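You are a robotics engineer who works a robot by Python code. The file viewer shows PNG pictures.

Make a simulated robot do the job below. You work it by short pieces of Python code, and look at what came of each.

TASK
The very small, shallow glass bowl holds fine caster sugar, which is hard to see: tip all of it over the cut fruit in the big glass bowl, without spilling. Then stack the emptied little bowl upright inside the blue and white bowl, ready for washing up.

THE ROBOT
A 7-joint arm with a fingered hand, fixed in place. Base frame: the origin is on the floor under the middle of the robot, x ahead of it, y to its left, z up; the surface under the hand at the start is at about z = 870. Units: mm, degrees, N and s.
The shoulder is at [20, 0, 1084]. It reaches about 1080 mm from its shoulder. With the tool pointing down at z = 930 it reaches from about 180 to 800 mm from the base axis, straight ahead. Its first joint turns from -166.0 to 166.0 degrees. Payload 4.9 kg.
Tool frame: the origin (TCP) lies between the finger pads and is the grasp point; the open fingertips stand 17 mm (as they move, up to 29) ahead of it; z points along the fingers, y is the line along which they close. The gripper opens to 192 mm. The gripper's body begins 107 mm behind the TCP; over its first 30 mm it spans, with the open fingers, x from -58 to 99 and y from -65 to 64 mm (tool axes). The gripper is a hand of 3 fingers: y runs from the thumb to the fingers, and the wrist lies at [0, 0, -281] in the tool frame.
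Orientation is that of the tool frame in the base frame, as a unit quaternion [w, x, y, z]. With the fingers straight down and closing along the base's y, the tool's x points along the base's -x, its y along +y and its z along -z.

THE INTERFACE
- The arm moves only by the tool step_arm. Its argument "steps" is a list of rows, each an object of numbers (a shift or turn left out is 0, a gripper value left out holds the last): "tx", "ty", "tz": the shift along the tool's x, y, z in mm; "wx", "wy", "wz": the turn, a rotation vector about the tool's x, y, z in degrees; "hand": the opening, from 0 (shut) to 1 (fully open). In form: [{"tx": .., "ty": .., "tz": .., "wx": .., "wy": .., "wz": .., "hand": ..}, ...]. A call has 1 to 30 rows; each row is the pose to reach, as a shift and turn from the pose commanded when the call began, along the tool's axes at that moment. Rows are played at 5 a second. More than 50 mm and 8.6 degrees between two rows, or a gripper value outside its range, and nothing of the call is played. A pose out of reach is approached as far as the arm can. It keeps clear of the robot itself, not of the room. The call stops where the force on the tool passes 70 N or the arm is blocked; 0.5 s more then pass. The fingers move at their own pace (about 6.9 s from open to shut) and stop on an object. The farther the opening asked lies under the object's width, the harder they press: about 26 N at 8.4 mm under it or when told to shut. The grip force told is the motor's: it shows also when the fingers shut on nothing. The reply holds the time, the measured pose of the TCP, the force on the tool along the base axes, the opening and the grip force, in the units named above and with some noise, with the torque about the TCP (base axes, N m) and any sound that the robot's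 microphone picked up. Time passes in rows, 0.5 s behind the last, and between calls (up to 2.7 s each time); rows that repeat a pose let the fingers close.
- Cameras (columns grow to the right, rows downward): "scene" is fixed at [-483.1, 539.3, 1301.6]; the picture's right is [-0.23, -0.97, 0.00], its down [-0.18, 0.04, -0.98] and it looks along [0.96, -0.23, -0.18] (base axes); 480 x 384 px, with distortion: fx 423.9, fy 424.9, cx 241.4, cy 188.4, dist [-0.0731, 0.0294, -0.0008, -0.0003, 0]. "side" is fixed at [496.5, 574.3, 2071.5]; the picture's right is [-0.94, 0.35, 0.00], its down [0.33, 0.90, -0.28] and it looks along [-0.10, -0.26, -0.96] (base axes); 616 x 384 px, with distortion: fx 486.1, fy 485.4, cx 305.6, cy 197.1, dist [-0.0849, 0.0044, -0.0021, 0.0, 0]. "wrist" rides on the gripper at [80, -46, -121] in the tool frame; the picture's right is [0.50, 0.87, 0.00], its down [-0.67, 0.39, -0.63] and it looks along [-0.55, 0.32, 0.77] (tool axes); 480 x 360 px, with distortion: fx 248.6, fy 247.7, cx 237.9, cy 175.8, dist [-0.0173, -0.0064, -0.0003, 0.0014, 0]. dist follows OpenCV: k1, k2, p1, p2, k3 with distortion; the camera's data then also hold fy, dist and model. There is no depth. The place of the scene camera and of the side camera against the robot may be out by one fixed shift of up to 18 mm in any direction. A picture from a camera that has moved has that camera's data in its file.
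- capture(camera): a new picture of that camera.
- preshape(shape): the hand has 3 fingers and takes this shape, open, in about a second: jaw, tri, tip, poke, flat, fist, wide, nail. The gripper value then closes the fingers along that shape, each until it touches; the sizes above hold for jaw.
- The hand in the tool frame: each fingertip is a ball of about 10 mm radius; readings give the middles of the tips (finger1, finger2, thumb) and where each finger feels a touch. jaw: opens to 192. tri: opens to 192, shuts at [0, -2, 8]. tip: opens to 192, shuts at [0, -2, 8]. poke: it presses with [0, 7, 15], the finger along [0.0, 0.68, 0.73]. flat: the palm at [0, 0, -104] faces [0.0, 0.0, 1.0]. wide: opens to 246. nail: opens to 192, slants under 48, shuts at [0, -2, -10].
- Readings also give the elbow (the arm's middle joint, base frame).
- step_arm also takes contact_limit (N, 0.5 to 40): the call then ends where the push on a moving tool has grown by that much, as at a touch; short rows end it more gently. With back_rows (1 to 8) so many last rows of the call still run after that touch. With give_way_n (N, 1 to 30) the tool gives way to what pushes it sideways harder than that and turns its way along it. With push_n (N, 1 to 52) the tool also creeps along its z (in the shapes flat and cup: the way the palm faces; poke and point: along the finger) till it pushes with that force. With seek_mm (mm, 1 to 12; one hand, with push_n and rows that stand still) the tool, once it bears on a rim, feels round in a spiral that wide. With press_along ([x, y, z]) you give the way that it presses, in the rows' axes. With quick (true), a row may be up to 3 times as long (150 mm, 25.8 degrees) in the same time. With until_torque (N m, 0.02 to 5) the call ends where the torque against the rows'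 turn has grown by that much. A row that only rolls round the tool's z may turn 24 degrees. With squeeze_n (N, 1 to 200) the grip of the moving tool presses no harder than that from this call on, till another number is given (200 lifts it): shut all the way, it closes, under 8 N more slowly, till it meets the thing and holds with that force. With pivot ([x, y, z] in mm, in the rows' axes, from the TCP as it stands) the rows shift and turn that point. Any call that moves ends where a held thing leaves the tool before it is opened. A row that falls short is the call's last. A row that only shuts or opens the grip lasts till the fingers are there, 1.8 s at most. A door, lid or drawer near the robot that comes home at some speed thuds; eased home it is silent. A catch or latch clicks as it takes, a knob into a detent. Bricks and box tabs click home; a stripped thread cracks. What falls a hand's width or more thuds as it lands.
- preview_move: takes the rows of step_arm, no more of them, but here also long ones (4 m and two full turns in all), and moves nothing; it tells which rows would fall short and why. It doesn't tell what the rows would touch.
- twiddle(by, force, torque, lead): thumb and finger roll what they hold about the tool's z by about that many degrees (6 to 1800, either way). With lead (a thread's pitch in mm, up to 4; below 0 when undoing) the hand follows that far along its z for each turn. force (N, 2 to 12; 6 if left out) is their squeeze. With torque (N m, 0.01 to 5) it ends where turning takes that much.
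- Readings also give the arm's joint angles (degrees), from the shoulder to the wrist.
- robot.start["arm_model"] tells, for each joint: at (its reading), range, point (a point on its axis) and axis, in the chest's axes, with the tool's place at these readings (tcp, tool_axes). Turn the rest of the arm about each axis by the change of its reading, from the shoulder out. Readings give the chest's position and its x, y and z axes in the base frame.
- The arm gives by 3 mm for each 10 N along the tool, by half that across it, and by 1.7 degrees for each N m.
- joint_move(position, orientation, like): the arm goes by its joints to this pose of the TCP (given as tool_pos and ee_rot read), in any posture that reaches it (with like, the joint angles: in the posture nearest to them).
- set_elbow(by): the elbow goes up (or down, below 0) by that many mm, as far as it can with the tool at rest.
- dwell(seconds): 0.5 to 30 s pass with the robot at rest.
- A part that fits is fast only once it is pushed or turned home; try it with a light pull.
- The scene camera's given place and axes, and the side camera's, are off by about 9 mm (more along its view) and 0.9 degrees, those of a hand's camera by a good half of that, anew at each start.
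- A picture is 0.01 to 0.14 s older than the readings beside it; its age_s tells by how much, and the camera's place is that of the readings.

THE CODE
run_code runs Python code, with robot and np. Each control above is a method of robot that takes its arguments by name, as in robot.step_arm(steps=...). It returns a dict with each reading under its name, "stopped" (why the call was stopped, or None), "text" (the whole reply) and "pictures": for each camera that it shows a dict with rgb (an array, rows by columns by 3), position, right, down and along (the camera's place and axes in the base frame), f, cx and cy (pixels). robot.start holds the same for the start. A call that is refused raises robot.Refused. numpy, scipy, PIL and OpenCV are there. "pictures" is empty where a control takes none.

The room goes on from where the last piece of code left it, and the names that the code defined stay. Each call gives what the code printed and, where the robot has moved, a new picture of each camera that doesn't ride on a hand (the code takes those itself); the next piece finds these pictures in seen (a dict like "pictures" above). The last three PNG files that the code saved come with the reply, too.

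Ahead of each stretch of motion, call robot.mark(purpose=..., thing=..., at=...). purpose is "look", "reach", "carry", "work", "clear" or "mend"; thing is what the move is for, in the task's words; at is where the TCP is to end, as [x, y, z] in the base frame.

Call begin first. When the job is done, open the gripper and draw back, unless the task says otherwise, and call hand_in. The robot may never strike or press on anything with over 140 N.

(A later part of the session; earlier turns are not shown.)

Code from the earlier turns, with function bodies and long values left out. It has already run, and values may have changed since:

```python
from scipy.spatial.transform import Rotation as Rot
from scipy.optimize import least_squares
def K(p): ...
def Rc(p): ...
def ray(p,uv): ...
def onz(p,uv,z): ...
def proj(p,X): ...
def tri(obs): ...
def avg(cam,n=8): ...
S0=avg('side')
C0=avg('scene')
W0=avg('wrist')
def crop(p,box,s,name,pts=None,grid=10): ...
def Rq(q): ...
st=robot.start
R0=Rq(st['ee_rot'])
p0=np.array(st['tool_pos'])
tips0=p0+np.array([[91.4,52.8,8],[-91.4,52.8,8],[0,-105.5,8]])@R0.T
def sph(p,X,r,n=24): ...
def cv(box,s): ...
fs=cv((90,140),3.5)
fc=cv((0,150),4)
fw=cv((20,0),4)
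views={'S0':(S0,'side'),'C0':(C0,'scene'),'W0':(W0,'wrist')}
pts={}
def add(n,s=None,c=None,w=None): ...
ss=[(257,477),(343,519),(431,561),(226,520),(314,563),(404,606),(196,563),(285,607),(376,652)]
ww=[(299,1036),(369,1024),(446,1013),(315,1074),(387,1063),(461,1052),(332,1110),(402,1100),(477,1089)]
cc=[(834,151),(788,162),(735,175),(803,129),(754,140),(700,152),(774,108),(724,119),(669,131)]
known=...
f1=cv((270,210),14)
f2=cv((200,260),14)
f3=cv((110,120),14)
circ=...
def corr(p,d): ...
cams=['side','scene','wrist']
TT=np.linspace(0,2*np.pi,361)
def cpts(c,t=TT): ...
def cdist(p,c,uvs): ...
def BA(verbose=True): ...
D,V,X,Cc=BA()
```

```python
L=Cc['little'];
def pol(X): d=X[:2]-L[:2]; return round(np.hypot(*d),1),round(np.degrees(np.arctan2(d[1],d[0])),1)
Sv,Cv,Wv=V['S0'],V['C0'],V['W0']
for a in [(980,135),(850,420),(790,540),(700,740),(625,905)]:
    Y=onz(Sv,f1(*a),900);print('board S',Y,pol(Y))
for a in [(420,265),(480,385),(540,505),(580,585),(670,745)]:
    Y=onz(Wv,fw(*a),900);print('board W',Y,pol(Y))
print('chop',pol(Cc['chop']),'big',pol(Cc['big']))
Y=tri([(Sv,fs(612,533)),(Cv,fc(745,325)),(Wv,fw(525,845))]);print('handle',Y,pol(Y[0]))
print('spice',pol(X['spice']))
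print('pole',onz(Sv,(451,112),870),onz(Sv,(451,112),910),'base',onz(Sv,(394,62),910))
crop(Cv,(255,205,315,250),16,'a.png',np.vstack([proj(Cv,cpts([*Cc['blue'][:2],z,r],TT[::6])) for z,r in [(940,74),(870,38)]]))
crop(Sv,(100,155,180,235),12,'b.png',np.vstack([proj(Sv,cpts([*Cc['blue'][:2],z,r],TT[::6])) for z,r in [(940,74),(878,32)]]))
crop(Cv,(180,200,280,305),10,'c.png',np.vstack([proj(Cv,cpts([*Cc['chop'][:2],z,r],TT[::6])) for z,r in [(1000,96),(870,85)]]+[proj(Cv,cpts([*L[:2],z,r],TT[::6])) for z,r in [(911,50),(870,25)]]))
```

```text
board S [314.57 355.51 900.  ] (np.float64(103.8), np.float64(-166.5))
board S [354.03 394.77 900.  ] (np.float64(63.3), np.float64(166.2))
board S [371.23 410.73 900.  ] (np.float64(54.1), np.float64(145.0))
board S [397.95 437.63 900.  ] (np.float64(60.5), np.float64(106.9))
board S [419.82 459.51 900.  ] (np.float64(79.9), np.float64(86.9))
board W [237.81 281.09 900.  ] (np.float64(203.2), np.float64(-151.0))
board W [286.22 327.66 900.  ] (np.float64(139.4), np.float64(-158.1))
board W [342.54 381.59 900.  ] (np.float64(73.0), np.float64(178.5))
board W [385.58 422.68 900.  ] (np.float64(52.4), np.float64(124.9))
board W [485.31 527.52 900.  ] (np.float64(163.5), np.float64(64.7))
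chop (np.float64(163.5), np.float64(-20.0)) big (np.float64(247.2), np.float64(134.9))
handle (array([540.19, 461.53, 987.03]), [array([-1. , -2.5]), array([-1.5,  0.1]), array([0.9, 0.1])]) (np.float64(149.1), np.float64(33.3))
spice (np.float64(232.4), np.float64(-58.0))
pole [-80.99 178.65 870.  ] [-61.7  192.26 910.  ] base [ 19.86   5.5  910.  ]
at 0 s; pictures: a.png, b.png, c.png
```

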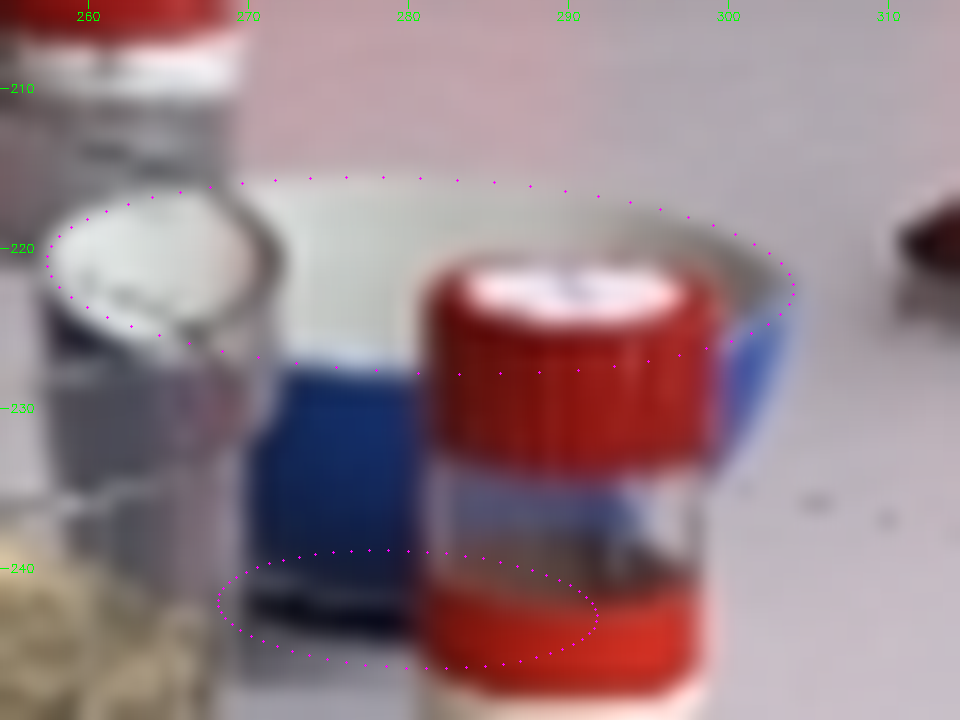

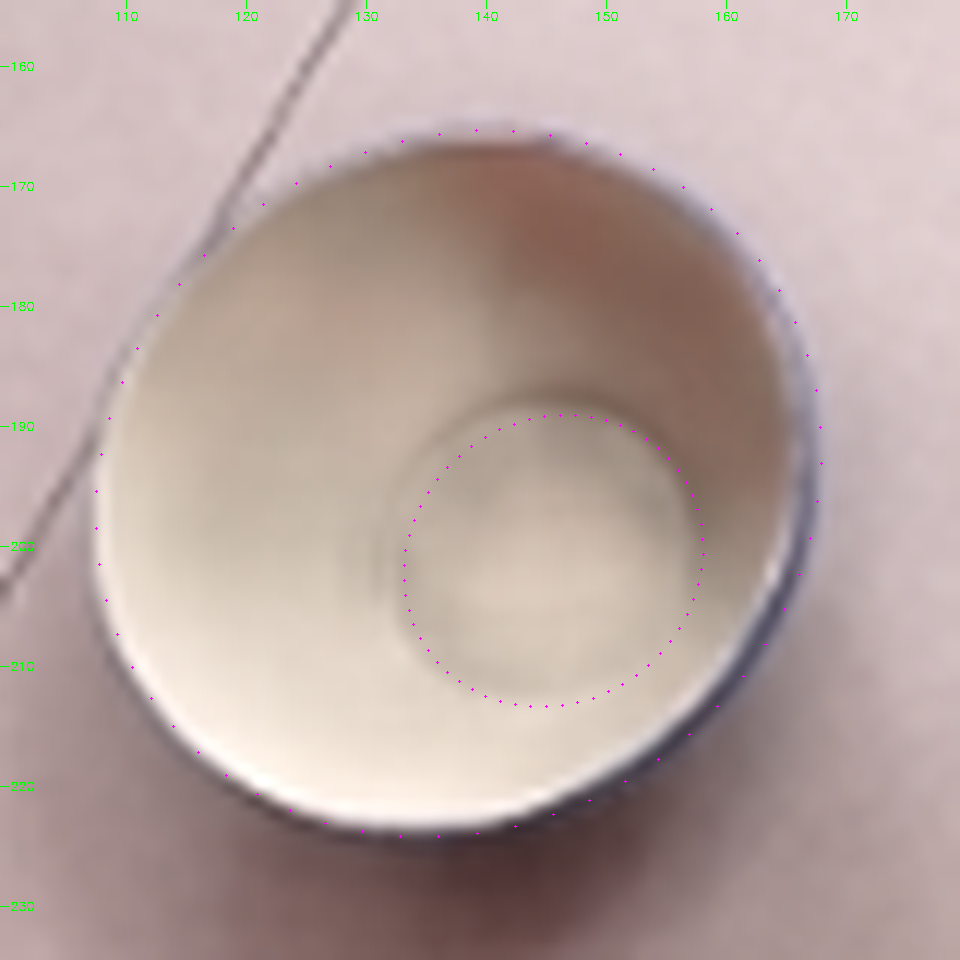

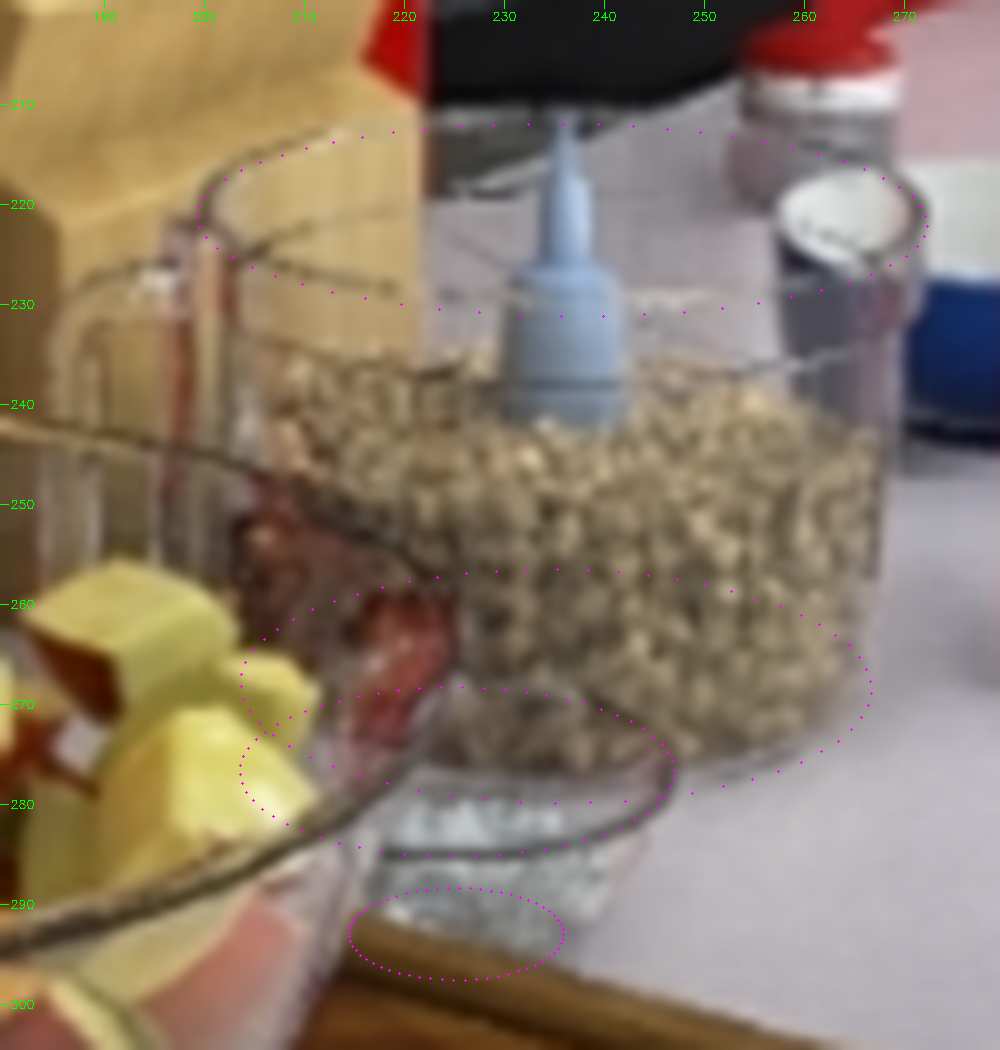

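```python
for n,o in {'far corner piece':[(Sv,fs(1040,622)),(Cv,fc(468,421)),(Wv,fw(886,750))],
 'left piece':[(Sv,fs(970,400)),(Cv,fc(772,440)),(Wv,fw(672,525))],
 'orange':[(Sv,fs(1178,480)),(Cv,fc(570,548)),(Wv,fw(925,522))],
 'red':[(Sv,fs(1125,445)),(Cv,fc(650,522)),(Wv,fw(845,535))],
 'p2':[(Sv,fs(1050,545)),(Cv,fc(690,465)),(Wv,fw(775,585))]}.items(): print(n,tri(o))
def Rz(a): return Rot.from_euler('z',a,degrees=True).as_matrix()
Rdown=np.diag([-1.,1,-1])
cmd={'p':np.array([70.,460,1332.4]),'R':Rdown.copy()}
def rows(poses,hands=None):
    out=[]
    for i,(p,R) in enumerate(poses):
        t=cmd['R'].T@(p-cmd['p']);w=np.degrees(Rot.from_matrix(cmd['R'].T@R).as_rotvec())
        r=dict(zip(['tx','ty','tz','wx','wy','wz'],[round(float(a),3) for a in np.r_[t,w]]))
        if hands is not None: r['hand']=float(hands[i] if np.ndim(hands) else hands)
        out.append(r)
    return out
log=[]
def go(poses,hands=None,**kw):
    r=robot.step_arm(steps=rows(poses,hands),**kw);log.append(r)
    if r['stopped'] is None: cmd['p'],cmd['R']=np.array(poses[-1][0],float),poses[-1][1]
    else: cmd['p'],cmd['R']=np.array(r['tool_pos']),Rq(r['ee_rot'])
    print(r['text']);print('err',np.array(r['tool_pos'])-poses[-1][0],np.degrees(Rot.from_matrix(Rq(r['ee_rot'])@poses[-1][1].T).as_rotvec()))
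    return r
def Rpour(daz,th):
    d=np.array([np.cos(np.radians(daz)),np.sin(np.radians(daz)),0])
    return Rot.from_rotvec(np.cross([0,0,1],d)*np.radians(th)).as_matrix()@Rz(daz+30)@Rdown
Rg=Rz(-87)@Rdown
print(np.allclose(Rpour(243,0),Rg))
lipT=np.array([-.866*50,-25,14.])
B=Cc['big']
path=[(np.array([410,385,1070.]),Rg),(np.array([415,380,925.]),Rg),(np.array([410,385,1100.]),Rg)]
for th,z in [(0,1080),(45,1050),(90,1050),(118,1130),(60,1120)]:
    R=Rpour(295,th);path.append((np.array([B[0],B[1],z])-R@lipT,R));print(th,path[-1][0],path[-1][0]+R@[0,0,-281])
path+=[(np.array([500,350,1130.]),Rz(-80)@Rdown),(np.array([754,138,1050.]),Rz(-110)@Rdown),(np.array([754,138,955.]),Rz(-110)@Rdown)]
print(robot.preview_move(steps=rows(path))['text'])
```

```text
far corner piece (array([ 317.8 ,  611.81, 1014.73]), [array([-0.3,  1.1]), array([-0. , -1.7]), array([-0.1, -1.8])])
left piece (array([287.68, 462.09, 987.78]), [array([ 4.3, -4.2]), array([3.2, 7.7]), array([ 0.5, 11.1])])
orange (array([196.14, 562.35, 993.45]), [array([1.1, 0.3]), array([0.8, 0.9]), array([-0.7,  1.1])])
red (array([220.44, 529.44, 994.22]), [array([0.2, 0.2]), array([-0.1,  0.1]), array([-0.4,  0. ])])
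p2 (array([282.23, 530.98, 986.02]), [array([ -4.5, -17.4]), array([-12.1,   5.6]), array([4.4, 7.1])])
True
0 [ 219.82  600.07 1094.  ] [ 219.82  600.07 1375.  ]
45 [ 230.19  577.83 1095.25] [ 314.17  397.75 1293.95]
90 [ 246.87  542.07 1100.  ] [ 365.62  287.4  1100.  ]
118 [ 256.09  522.28 1167.57] [ 360.95  297.42 1035.65]
60 [ 235.51  566.43 1170.3 ] [ 338.35  345.87 1310.8 ]
every row is in reach
fingertips at the last pose, as now bent (base frame): [[835.0, 205.0, 948.0], [773.0, 34.0, 948.0], [655.0, 173.0, 948.0]]
at 0 s; pictures: scene, side
```

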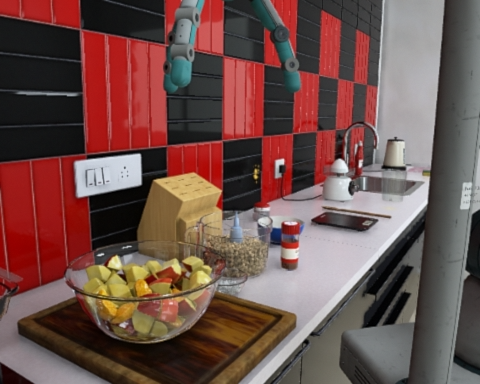

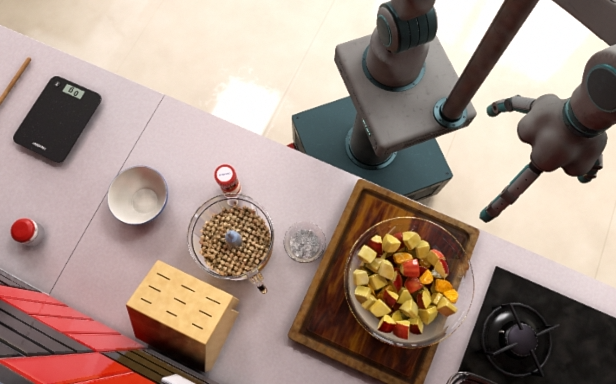

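```python
def ease(n): 
    t=np.arange(1,n+1)/n; return t*t*(3-2*t)
def bez(P,s):
    P=[np.array(p,float) for p in P]
    while len(P)>1: P=[a+(b-a)*s for a,b in zip(P[:-1],P[1:])]
    return P[0]
robot.mark(purpose='reach',thing='very small, shallow glass bowl',at=[415,380,925])
r=robot.preshape(shape='tri');print(r['text'])
pa=cmd['p'].copy();pb=np.array([408,383,1060.])
ss_=ease(18)
poses=[(bez([pa,[260,430,1320],[400,385,1220],pb],s),Rz(-87*s)@Rdown) for s in ss_]
r=go(poses,[max(0.62,1-0.38*(i+1)/13) for i in range(18)])
r1=r
S1=avg('side');C1=avg('scene');W1=avg('wrist')
w=corr(W1,D['wrist'])
crop(w,(0,0,480,360),3,'a.png',np.vstack([proj(w,cpts(Cc[n],TT[::6])) for n in Cc]),grid=20)
```

```text
t: 0.9
tool_pos: [70.1, 460.0, 1332.2]
ee_rot: [0.0, -0.001, 1.0, -0.001]
ft_force: [0.6, 0.2, 0.7]
moment: [-0.01, 0.01, -0.02]
grip_width: 192.1
grasp_force: 0.0
shape: tri
fingertips: [[90.9, 52.7, 7.8], [-91.3, 53.1, 8.5], [-0.3, -105.5, 7.7]]
joint angles: [-92.3, -2.2, 16.3, 55.5, 0.0, 110.4, 2.3]
elbow: [17.6, 77.4, 1429.8]
chest position: [0.6, 0.6, 1084.1]
chest axes: [[1.0, 0.0004, 0.0], [-0.0004, 1.0, -0.0001], [0.0, 0.0001, 1.0]]
t: 4.9
tool_pos: [408.1, 383.8, 1061.4]
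ee_rot: [0.001, 0.687, 0.727, -0.001]
ft_force: [-0.1, 0.4, 0.3]
moment: [0.01, 0.02, -0.01]
grip_width: 119.0
grasp_force: 0.0
shape: tri
fingertips: [[59.8, 34.1, 7.6], [-59.6, 34.5, 8.4], [-0.2, -69.1, 7.9]]
joint angles: [-51.8, -1.0, 31.4, 72.9, -0.1, 76.8, 48.6]
elbow: [95.7, 94.1, 1400.8]
joints allow a turn about the tool's z of: [120.0, -220.0]
chest position: [0.6, 0.6, 1084.1]
chest axes: [[1.0, 0.0004, 0.0], [-0.0004, 1.0, -0.0001], [0.0, 0.0001, 1.0]]
err [0.1 0.8 1.4] [-0.16 -0.    0.24]
at 5 s; pictures: scene, side, a.png
```

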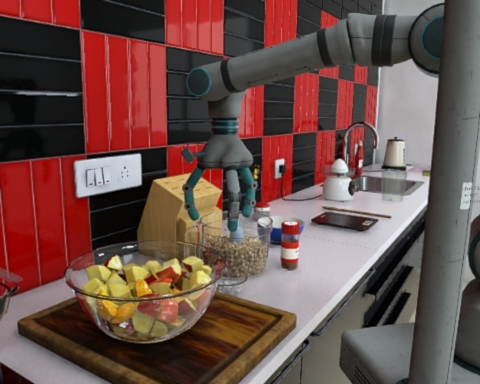

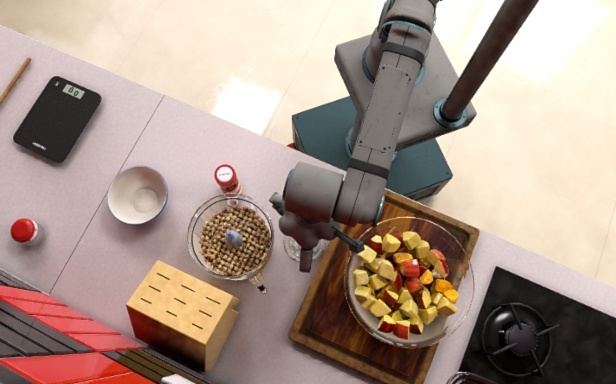

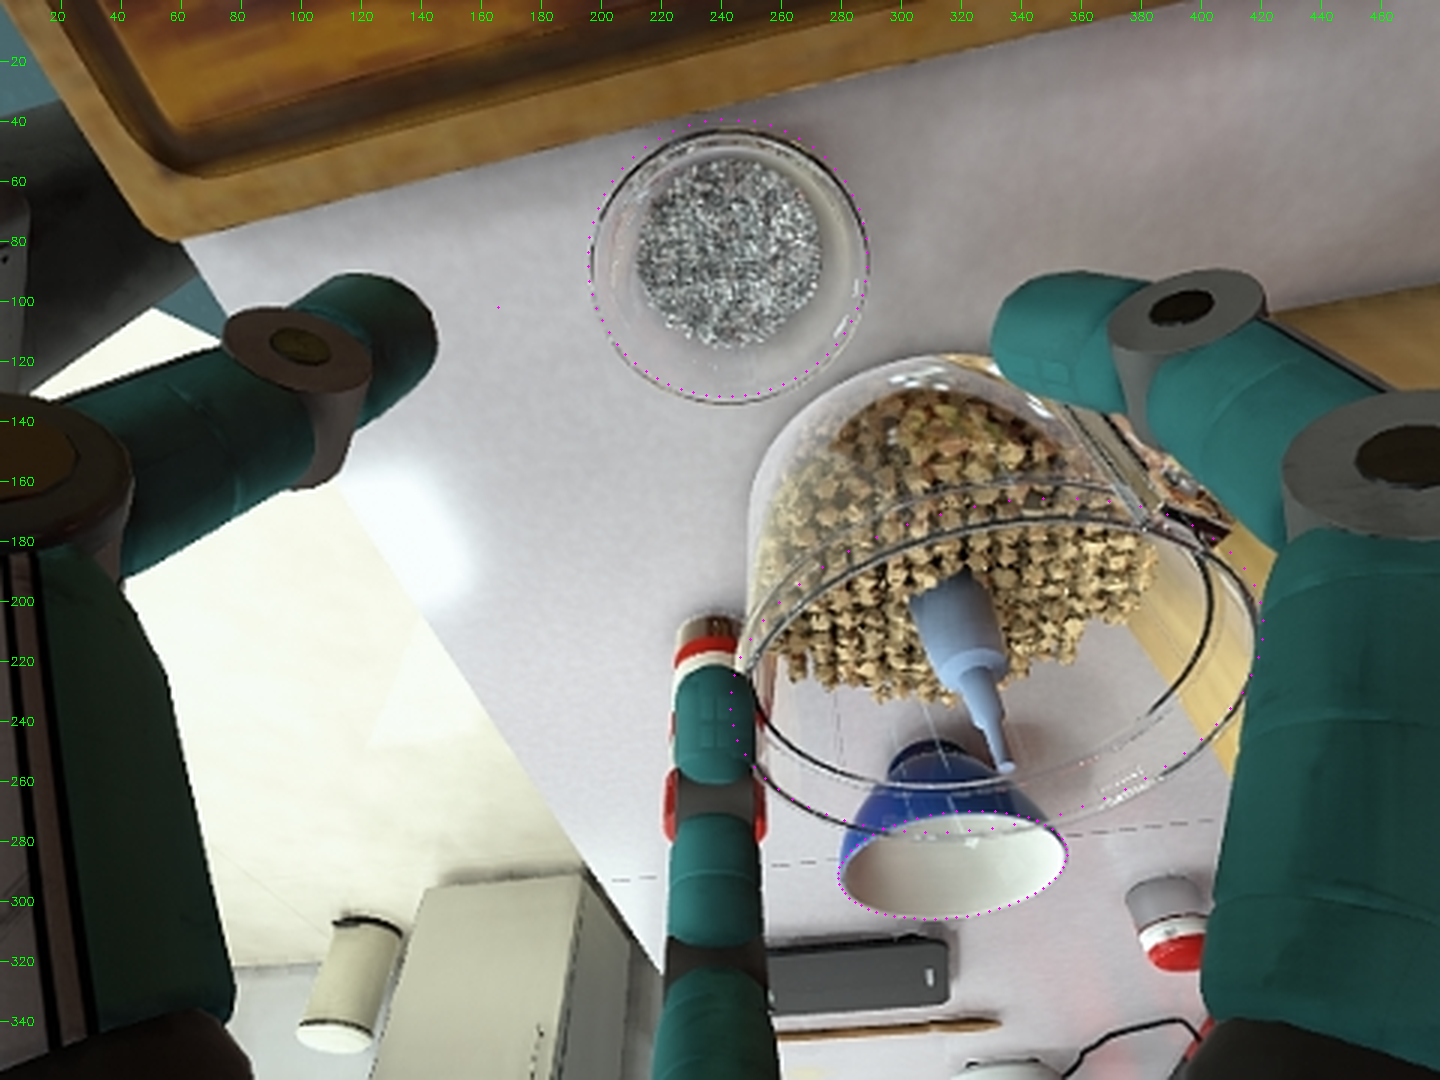

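```python
def tipsW(r): return np.array(r['tool_pos'])+np.array(r['fingertips'])@Rq(r['ee_rot']).T
t1=tipsW(r1)
c=corr(C1,D['scene']);s=corr(S1,D['side'])
crop(c,(170,125,275,240),9,'a.png',np.vstack([sph(c,t,10) for t in t1]))
crop(w,(185,30,300,145),9,'b.png')
crop(s,(255,155,385,285),8,'c.png',np.vstack([sph(s,t,10) for t in t1]))
```

```text
at 5 s; pictures: a.png, b.png, c.png
```

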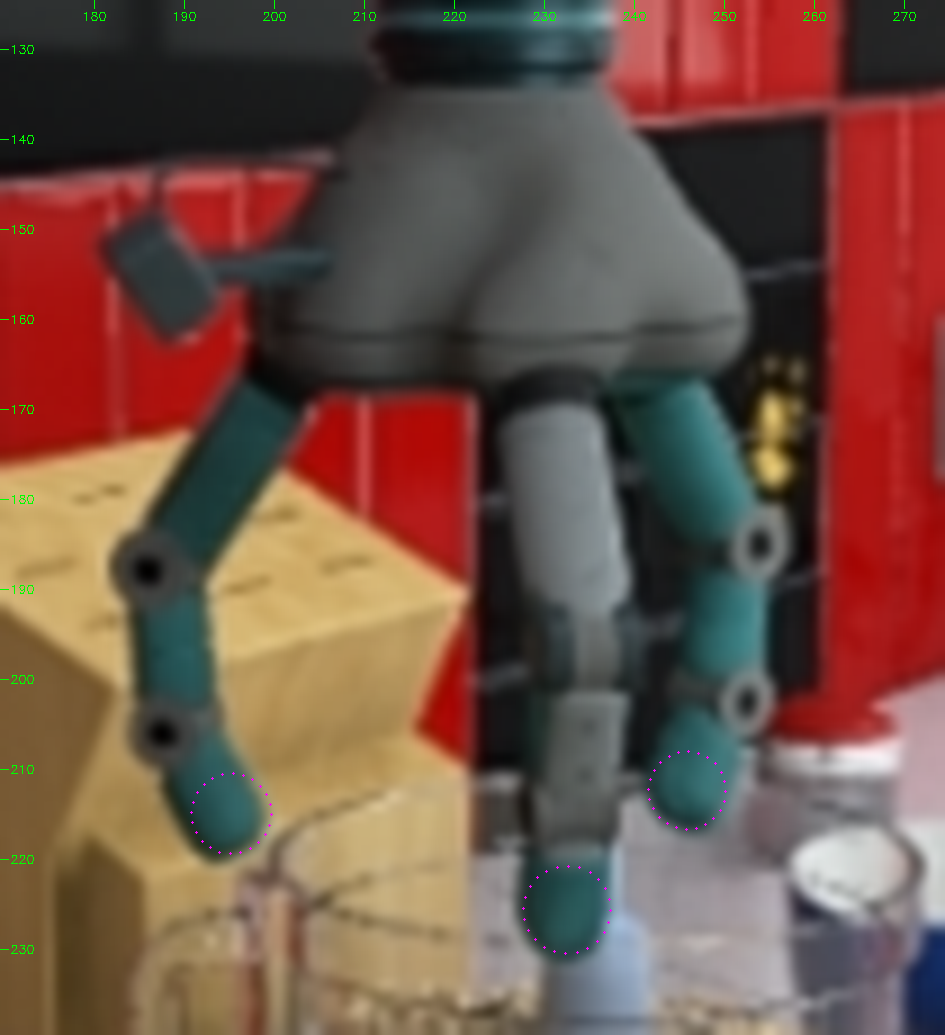

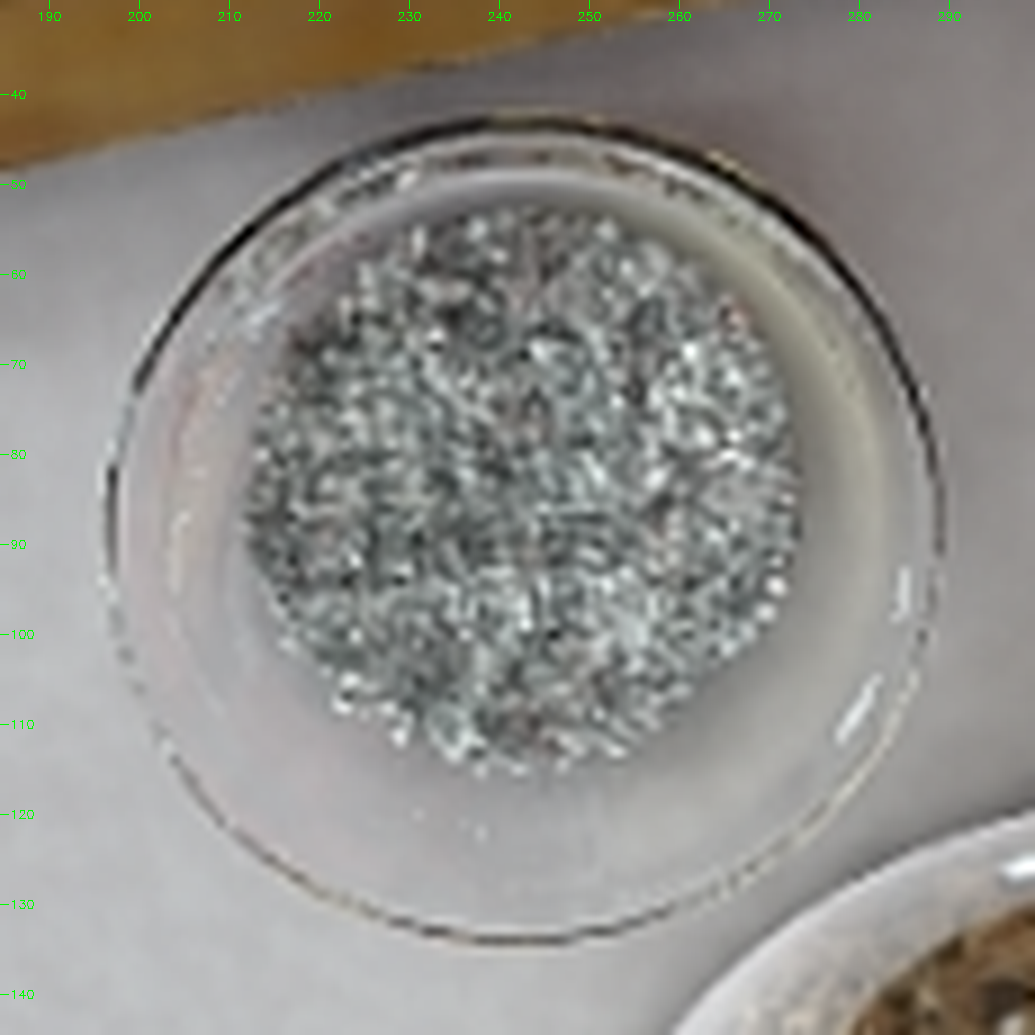

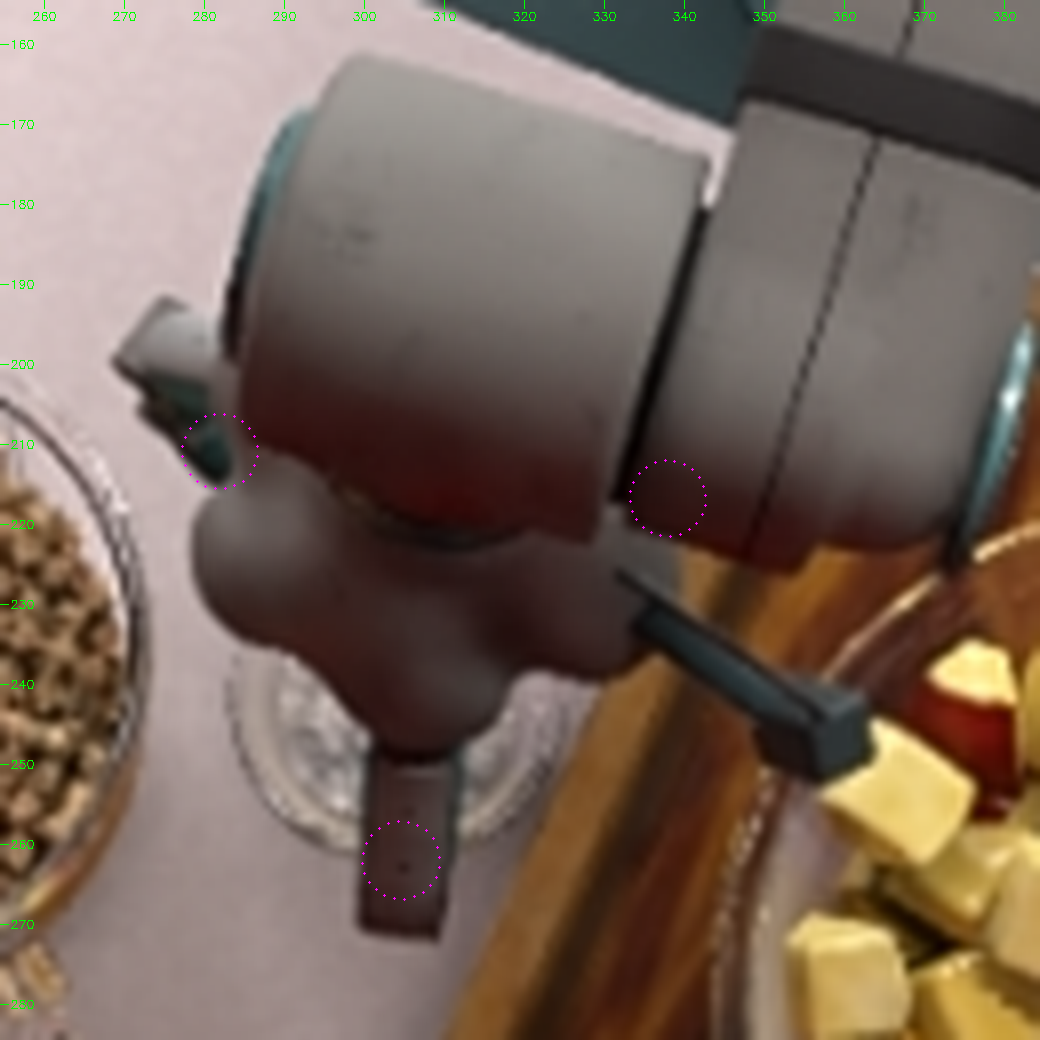

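```python
views['W1']=(W1,'wrist');views['C1']=(C1,'scene')
g=cv((185,30),9);h=cv((0,0),3);k=cv((170,125),9)
circ['little'][1]['W1']=[g(*a) for a in [(111,500),(139,380),(200,283),(300,190),(400,142),(525,123),(650,142),(760,197),(860,293),(920,400),(941,520),(925,635),(810,826),(730,885),(640,924),(525,941),(420,927),(270,858),(175,762)]]
circ['chop'][1]['W1']=[h(*a) for a in [(738,660),(770,612),(830,566),(900,537),(1000,521),(1100,521),(1200,548),(1245,590),(1257,640),(1245,690),(1210,742),(1165,775),(860,830),(800,806),(760,770)]]
circ['blue'][1]['W1']=[h(*a) for a in [(839,880),(853,850),(900,823),(970,811),(1030,820),(1067,855),(1050,884),(1000,910),(930,920),(870,910)]]
pts['spindle']['W1']=h(1008,769);pts['g1']['W1']=h(180,172)
for i,(n,uv,uw) in enumerate([('f1b',(228,816),(1050,332)),('f2b',(688,790),(714,705)),('thb',(566,912),(378,338))]):
    known[n]=(t1[i],{'C1':k(*uv),'W1':h(*uw)})
for n in Cc: circ[n]=(list(Cc[n]),circ[n][1])
D,V,X,Cc=BA()
c=V['C1'];R1=Rq(r1['ee_rot']);p1=np.array(r1['tool_pos'])
e=R1@np.array([.866,.5,0]);nrm=np.cross(e,[0,0,1]);nrm*=np.sign(nrm@(c['position']-p1))
for n,a,off in [('tip',(228,816),0),('dip',(161,734),11),('pip',(147,570),12),('pipout',(111,570),12),('mcp',(280,375),0)]:
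    o,d=ray(c,k(*a));t=((p1+nrm*off-o)@nrm)/(d@nrm);Y=o+t*d-p1;print(n,Y@e,-Y[2])
Y=tri([(c,k(172,342)),(V['S0'],cv((255,155),8)(800,765))])[0];print('cam low',R1.T@(Y-p1))
L=Cc['little']
for a in [(300,214),(500,162),(700,112),(900,62)]:
    Y=onz(V['W1'],h(*a),X['g1'][2]);print('board',Y,(Y[:2]-L[:2])@[-.7071,.7071])
print('chop',pol(Cc['chop']),'big',pol(Cc['big']))
```

```text
rms 0.897759354204247 4.8140135504975206
{'side': array([ 9.36,  8.02, 11.5 ,  0.36,  0.04, -0.15]), 'scene': array([-10.69,  11.68,  -9.16,   0.06,   0.24,   0.93]), 'wrist': array([ 1.5 , -1.8 ,  3.93, -0.12,  0.31, -0.01])}
A [ 728.85  331.26 1049.42]
B [ 602.37  457.19 1049.78]
C [ 677.87  531.43 1095.09]
D [ 802.5   405.93 1096.51]
spindle [ 571.44  321.9  1027.02]
hob [ -7.63 595.44 869.42]
spice [540.93 178.76 995.03]
earth [ 709.6   608.45 1127.05]
sw1 [ 748.93  563.88 1162.83]
sw2 [ 755.21  563.25 1069.71]
g1 [233.33 300.82 895.77]
g2 [ 31.05 499.9  897.87]
little [417.89 377.09 909.45  50.35] [0.57 0.52 1.27 0.24]
big [ 242.7   553.78 1015.05  140.2 ] [0.83 0.58 1.11 0.43]
chop [ 571.72  319.67 1000.09   96.68] [1.11 0.92 1.16 0.41]
blue [758.39 132.81 937.15  74.63] [1.64 1.66 1.61 0.45]
tip 68.1317028276683 8.691891073383886
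dip 81.56900879234514 -13.909947981453115
pip 84.35958442371435 -55.309891606476185
pipout 93.85641124517653 -54.73954862617461
mcp 53.68761676106932 -103.5372244242526
cam low [  88.36  -48.8  -121.86]
board [274.3  308.93 895.77] 53.34125400035061
board [329.61 365.22 895.77] 54.033601326629466
board [380.1  416.41 895.77] 54.52449542841935
board [426.55 464.08 895.77] 55.39432808500331
chop (np.float64(164.2), np.float64(-20.5)) big (np.float64(248.8), np.float64(134.8))
at 5 s; pictures: none, as the robot has not moved
```

```python
def fingerpts(rt):
    tip=np.array([rt,8.]);dip=np.array([rt+14.5,-14]);pip=np.array([84.5-(68.5-rt)*.3,-55.]);mcp=np.array([53,-104.])
    out=[]
    for az in (30,150,270):
        e=np.array([np.cos(np.radians(az)),np.sin(np.radians(az)),0]);t=np.cross([0,0,1],e);P3=lambda q:e*q[0]+np.array([0,0,q[1]])
        for a,b,rad in [(tip,dip,10),(dip,pip,10.5),(pip,mcp,12)]:
            for s in np.linspace(0,1,12): out.append([*P3(a+(b-a)*s),rad])
        for q,rad,hw in [(dip,9,11),(pip,10,12)]:
            for u in np.linspace(0,2*np.pi,16,endpoint=False):
                for sg in(-1,1): out.append([*(P3(q+rad*np.array([np.cos(u),np.sin(u)]))+sg*hw*t),0])
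    return np.array(out)
CH=Cc['chop'];B=Cc['big']
def clear(p,R,rt):
    F=fingerpts(rt);Wp=p+F[:,:3]@R.T;rad=F[:,3]
    r=np.linalg.norm(Wp[:,:2]-CH[:2],axis=1);z=Wp[:,2]
    d1=np.hypot(np.maximum(r-97.5,0),np.maximum(np.maximum(z-1001,982-z),0));d2=np.hypot(np.maximum(r-90,0),np.maximum(z-1001,0))
    sb=(Wp[:,:2]-L[:2])@[-.7071,.7071];db=np.hypot(np.maximum(54-sb,0),np.maximum(z-899,0))
    rl=np.linalg.norm(Wp[:,:2]-L[:2],axis=1);dl=np.hypot(rl-51,z-909.5)
    return np.array([(np.minimum(d1,d2)-rad).min(),(db-rad).min(),(dl-rad).min()])
for yaw in(-87,-89,-91,-93,-95):
    print(yaw,[clear(np.array([L[0]+dx,L[1]-dx*.4,z]),Rz(yaw)@Rdown,65) for dx,z in [(-8,990),(-7,960),(-5,935),(-2,924),(0,914)]])
```

```text
-87 [array([ 7.51, 73.04, 62.85]), array([ 7.6 , 43.12, 33.25]), array([ 1.15, 18.55, 10.  ]), array([0.  , 9.02, 3.87]), array([2.75, 2.63, 4.43])]
-89 [array([10.04, 73.01, 62.87]), array([ 9.67, 43.03, 33.28]), array([ 3.95, 18.27, 10.06]), array([1.45, 8.33, 3.91]), array([4.14, 1.28, 4.43])]
-91 [array([12.66, 73.  , 62.89]), array([11.96, 43.  , 33.31]), array([ 6.83, 18.09, 10.12]), array([4.33, 7.8 , 3.95]), array([5.76, 0.07, 4.43])]
-93 [array([15.36, 73.  , 62.92]), array([14.34, 43.  , 33.35]), array([ 9.79, 18.01, 10.18]), array([7.27, 7.4 , 4.  ]), array([ 8.01, -0.98,  4.43])]
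-95 [array([18.13, 73.  , 62.94]), array([16.92, 43.  , 33.39]), array([12.82, 18.  , 10.25]), array([10.28,  7.15,  4.04]), array([10.55, -1.83,  4.43])]
at 5 s; pictures: none, as the robot has not moved
```

```python
pa=cmd['p'].copy();pb=np.array([413,378.6,937.])
ss_=ease(9)
poses=[(pa+(pb-pa)*np.array([s*s,s*s,s]),Rz(-87-5*min(1,s*1.5))@Rdown) for s in ss_]
r2=go(poses,0.58)
C2=avg('scene');W2=avg('wrist')
w=corr(W2,D['wrist']);c=corr(C2,D['scene']);t2=tipsW(r2)
crop(w,(100,20,400,280),4.5,'a.png',np.vstack([proj(w,cpts(Cc[n],TT[::6])) for n in ['little']]+[sph(w,t,10) for t in t2]),grid=20)
crop(c,(170,185,280,305),8,'b.png',np.vstack([sph(c,t,10) for t in t2]))
```

```text
t: 7.2
tool_pos: [412.4, 378.1, 938.4]
ee_rot: [0.0, 0.718, 0.696, -0.001]
ft_force: [0.2, -0.2, -0.1]
moment: [-0.05, -0.01, -0.01]
grip_width: 109.8
grasp_force: 0.1
shape: tri
fingertips: [[56.4, 32.3, 8.4], [-56.2, 32.4, 6.9], [0.4, -65.0, 6.7]]
joint angles: [-51.0, 1.3, 38.0, 78.3, 0.2, 62.5, 52.7]
elbow: [112.7, 115.6, 1381.6]
joints allow a turn about the tool's z of: [120.0, -220.0]
chest position: [0.6, 0.6, 1084.1]
chest axes: [[1.0, 0.0004, 0.0], [-0.0004, 1.0, -0.0001], [0.0, 0.0001, 1.0]]
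err [-0.6 -0.5  1.4] [-0.08  0.08  0.22]
at 7 s; pictures: scene, side, a.png, b.png
```

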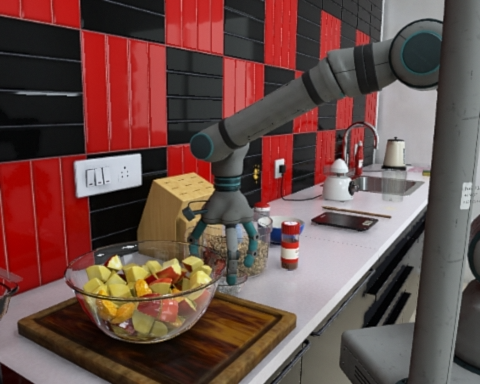

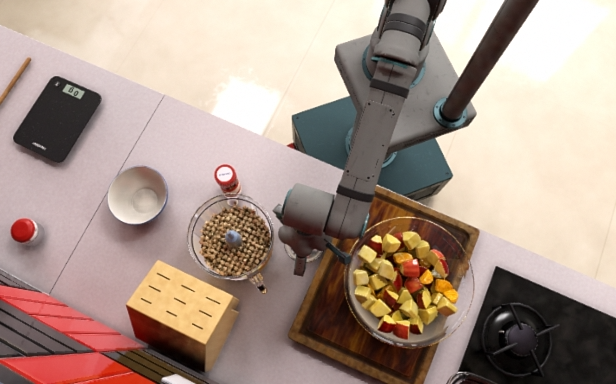

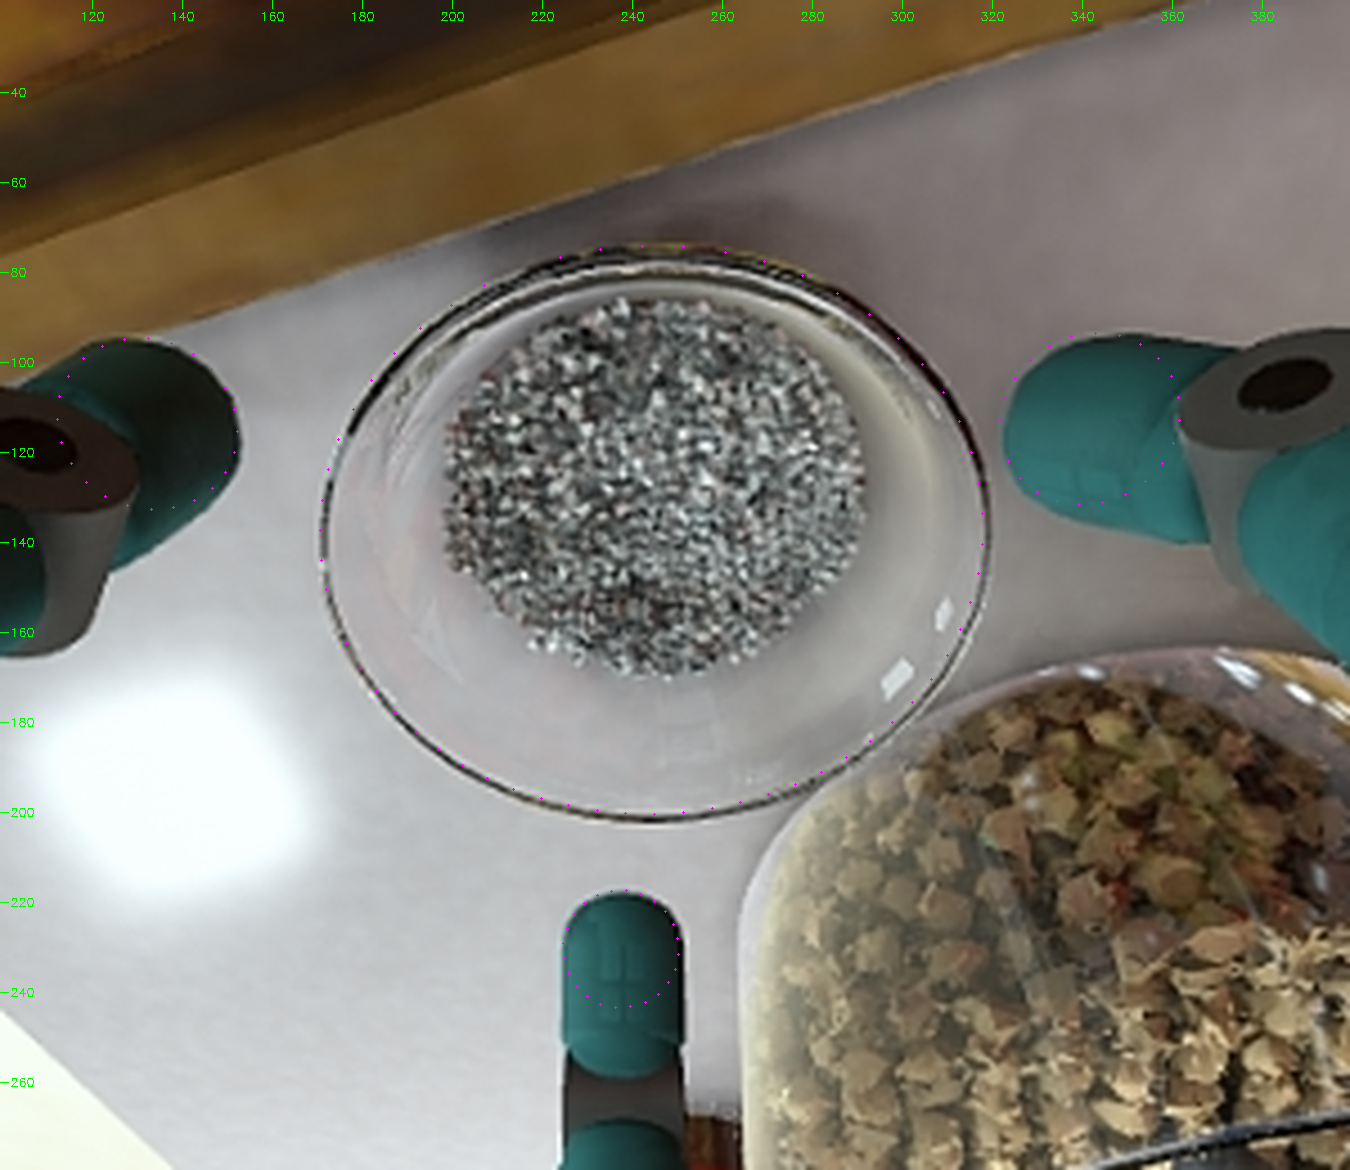

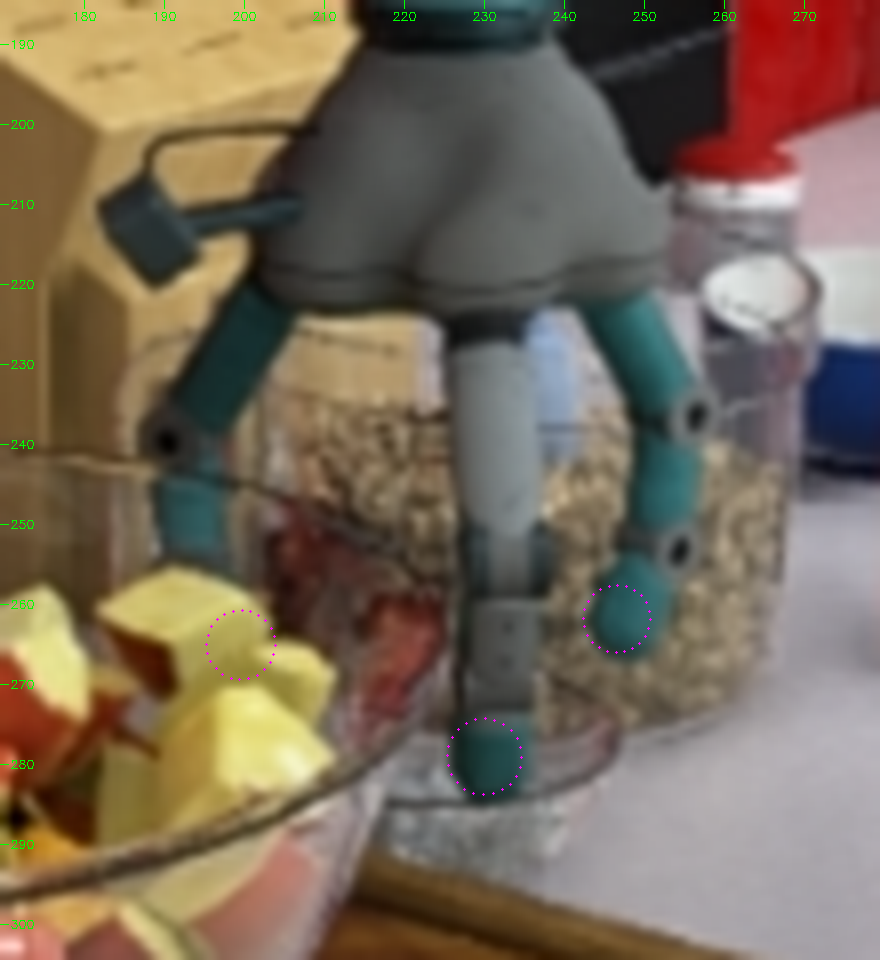

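```python
views['W2']=(W2,'wrist');views['C2']=(C2,'scene')
g2=cv((100,20),4.5);k2=cv((170,185),8)
circ['little'][1]['W2']=[g2(*a) for a in [(324,540),(351,430),(400,361),(480,297),(560,263),(660,247),(760,259),(850,302),(930,375),(975,455),(989,530),(974,610),(930,690),(850,760),(760,805),(650,820),(550,806),(460,768),(390,711),(340,630)]]
for i,(n,uv,uw) in enumerate([('f1c',None,(1092,421)),('f2c',(623,622),(622,950)),('thc',(490,760),(148,424))]):
    known[n]=(t2[i],{'W2':g2(*uw),**({'C2':k2(*uv)} if uv else {})})
for n in Cc: circ[n]=(list(Cc[n]),circ[n][1])
D,V,X,Cc=BA()
print(W2['position']-(np.array(r2['tool_pos'])+Rq(r2['ee_rot'])@[80,-46,-121]))
```

```text
rms 0.9017793030115167 4.80286903178046
{'side': array([ 9.67,  6.33, 12.3 ,  0.44,  0.04, -0.24]), 'scene': array([-11.99,  11.88,  -7.5 ,   0.01,   0.17,   0.82]), 'wrist': array([ 1.01, -2.5 ,  4.01,  0.04,  0.27, -0.14])}
A [ 728.08  330.88 1050.5 ]
B [ 601.97  456.81 1050.99]
C [ 677.45  530.73 1096.45]
D [ 801.67  405.23 1097.77]
spindle [ 570.61  321.83 1027.74]
hob [ -6.61 596.1  870.83]
spice [540.25 179.07 995.94]
earth [ 709.82  607.57 1128.4 ]
sw1 [ 749.12  562.92 1164.07]
sw2 [ 755.12  562.46 1071.18]
g1 [233.92 301.52 896.47]
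g2 [ 31.78 500.63 899.05]
little [417.95 377.31 910.82  50.15] [0.46 0.46 0.79 0.2 ]
big [ 243.03  553.88 1016.14  140.  ] [0.78 0.56 0.87 0.4 ]
chop [ 571.11  319.54 1000.85   96.54] [1.02 0.85 0.99 0.4 ]
blue [757.11 132.91 938.86  74.54] [1.43 1.53 1.27 0.43]
[ 0.32 -0.96  0.55]
at 7 s; pictures: none, as the robot has not moved
```

```python
L=Cc['little'];CH=Cc['chop'];B=Cc['big']
robot.mark(purpose='reach',thing='very small, shallow glass bowl',at=[418,377,914])
pa=cmd['p'].copy();pb=np.array([418.4,377.5,913.2])
poses=[(pa+(pb-pa)*np.array([min(1,s*1.25),min(1,s*1.25),s]),Rz(-92+2.5*s*s)@Rdown) for s in ease(7)]
r=go(poses,0.58,contact_limit=5)
if r['stopped'] is None:
    r3=go([poses[-1]],0.0,squeeze_n=12)
C3=avg('scene');W3=avg('wrist')
w=corr(W3,D['wrist']);c=corr(C3,D['scene']);t3=tipsW(log[-1])
crop(w,(100,20,400,280),4.5,'a.png',np.vstack([proj(w,cpts(Cc[n],TT[::6])) for n in ['little']]+[sph(w,t,10) for t in t3]),grid=20)
crop(c,(170,185,280,305),8,'b.png',np.vstack([sph(c,t,10) for t in t3]))
```

```text
t: 9.0
tool_pos: [416.7, 376.8, 913.7]
ee_rot: [0.002, 0.706, 0.708, -0.001]
ft_force: [0.4, 0.3, -0.5]
moment: [0.0, -0.03, 0.0]
grip_width: 109.8
grasp_force: 0.1
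shape: tri
fingertips: [[56.4, 32.3, 8.4], [-56.2, 32.4, 6.9], [0.4, -65.0, 6.7]]
joint angles: [-50.7, 2.8, 39.1, 78.3, -0.3, 59.9, 50.6]
elbow: [119.1, 124.4, 1373.2]
joints allow a turn about the tool's z of: [120.0, -220.0]
chest position: [0.6, 0.6, 1084.1]
chest axes: [[1.0, 0.0004, 0.0], [-0.0004, 1.0, -0.0001], [0.0, 0.0001, 1.0]]
err [-1.7 -0.7  0.5] [-0.24 -0.08 -0.34]
t: 11.1
tool_pos: [416.7, 376.8, 913.7]
ee_rot: [0.002, 0.706, 0.708, -0.001]
ft_force: [0.7, -0.4, -1.4]
mean force: [-0.04, 0.05, -0.15]
moment: [0.02, -0.03, 0.02]
grip_width: 92.9
grasp_force: 11.8
shape: tri
fingertips: [[47.1, 27.9, 8.0], [-49.8, 28.0, 7.2], [0.8, -55.8, 7.3]]
touch: [[41.7, 25.7, 5.1], [-42.6, 24.1, 4.8], [-0.9, -49.9, 3.0]]
joint angles: [-50.7, 2.8, 39.1, 78.3, -0.3, 59.9, 50.6]
elbow: [119.1, 124.4, 1373.2]
joints allow a turn about the tool's z of: [120.0, -220.0]
chest position: [0.6, 0.6, 1084.1]
chest axes: [[1.0, 0.0004, -0.0001], [-0.0004, 1.0, -0.0001], [0.0001, 0.0001, 1.0]]
err [-1.7 -0.7  0.5] [-0.24 -0.08 -0.34]
at 11 s; pictures: scene, side, a.png, b.png
```

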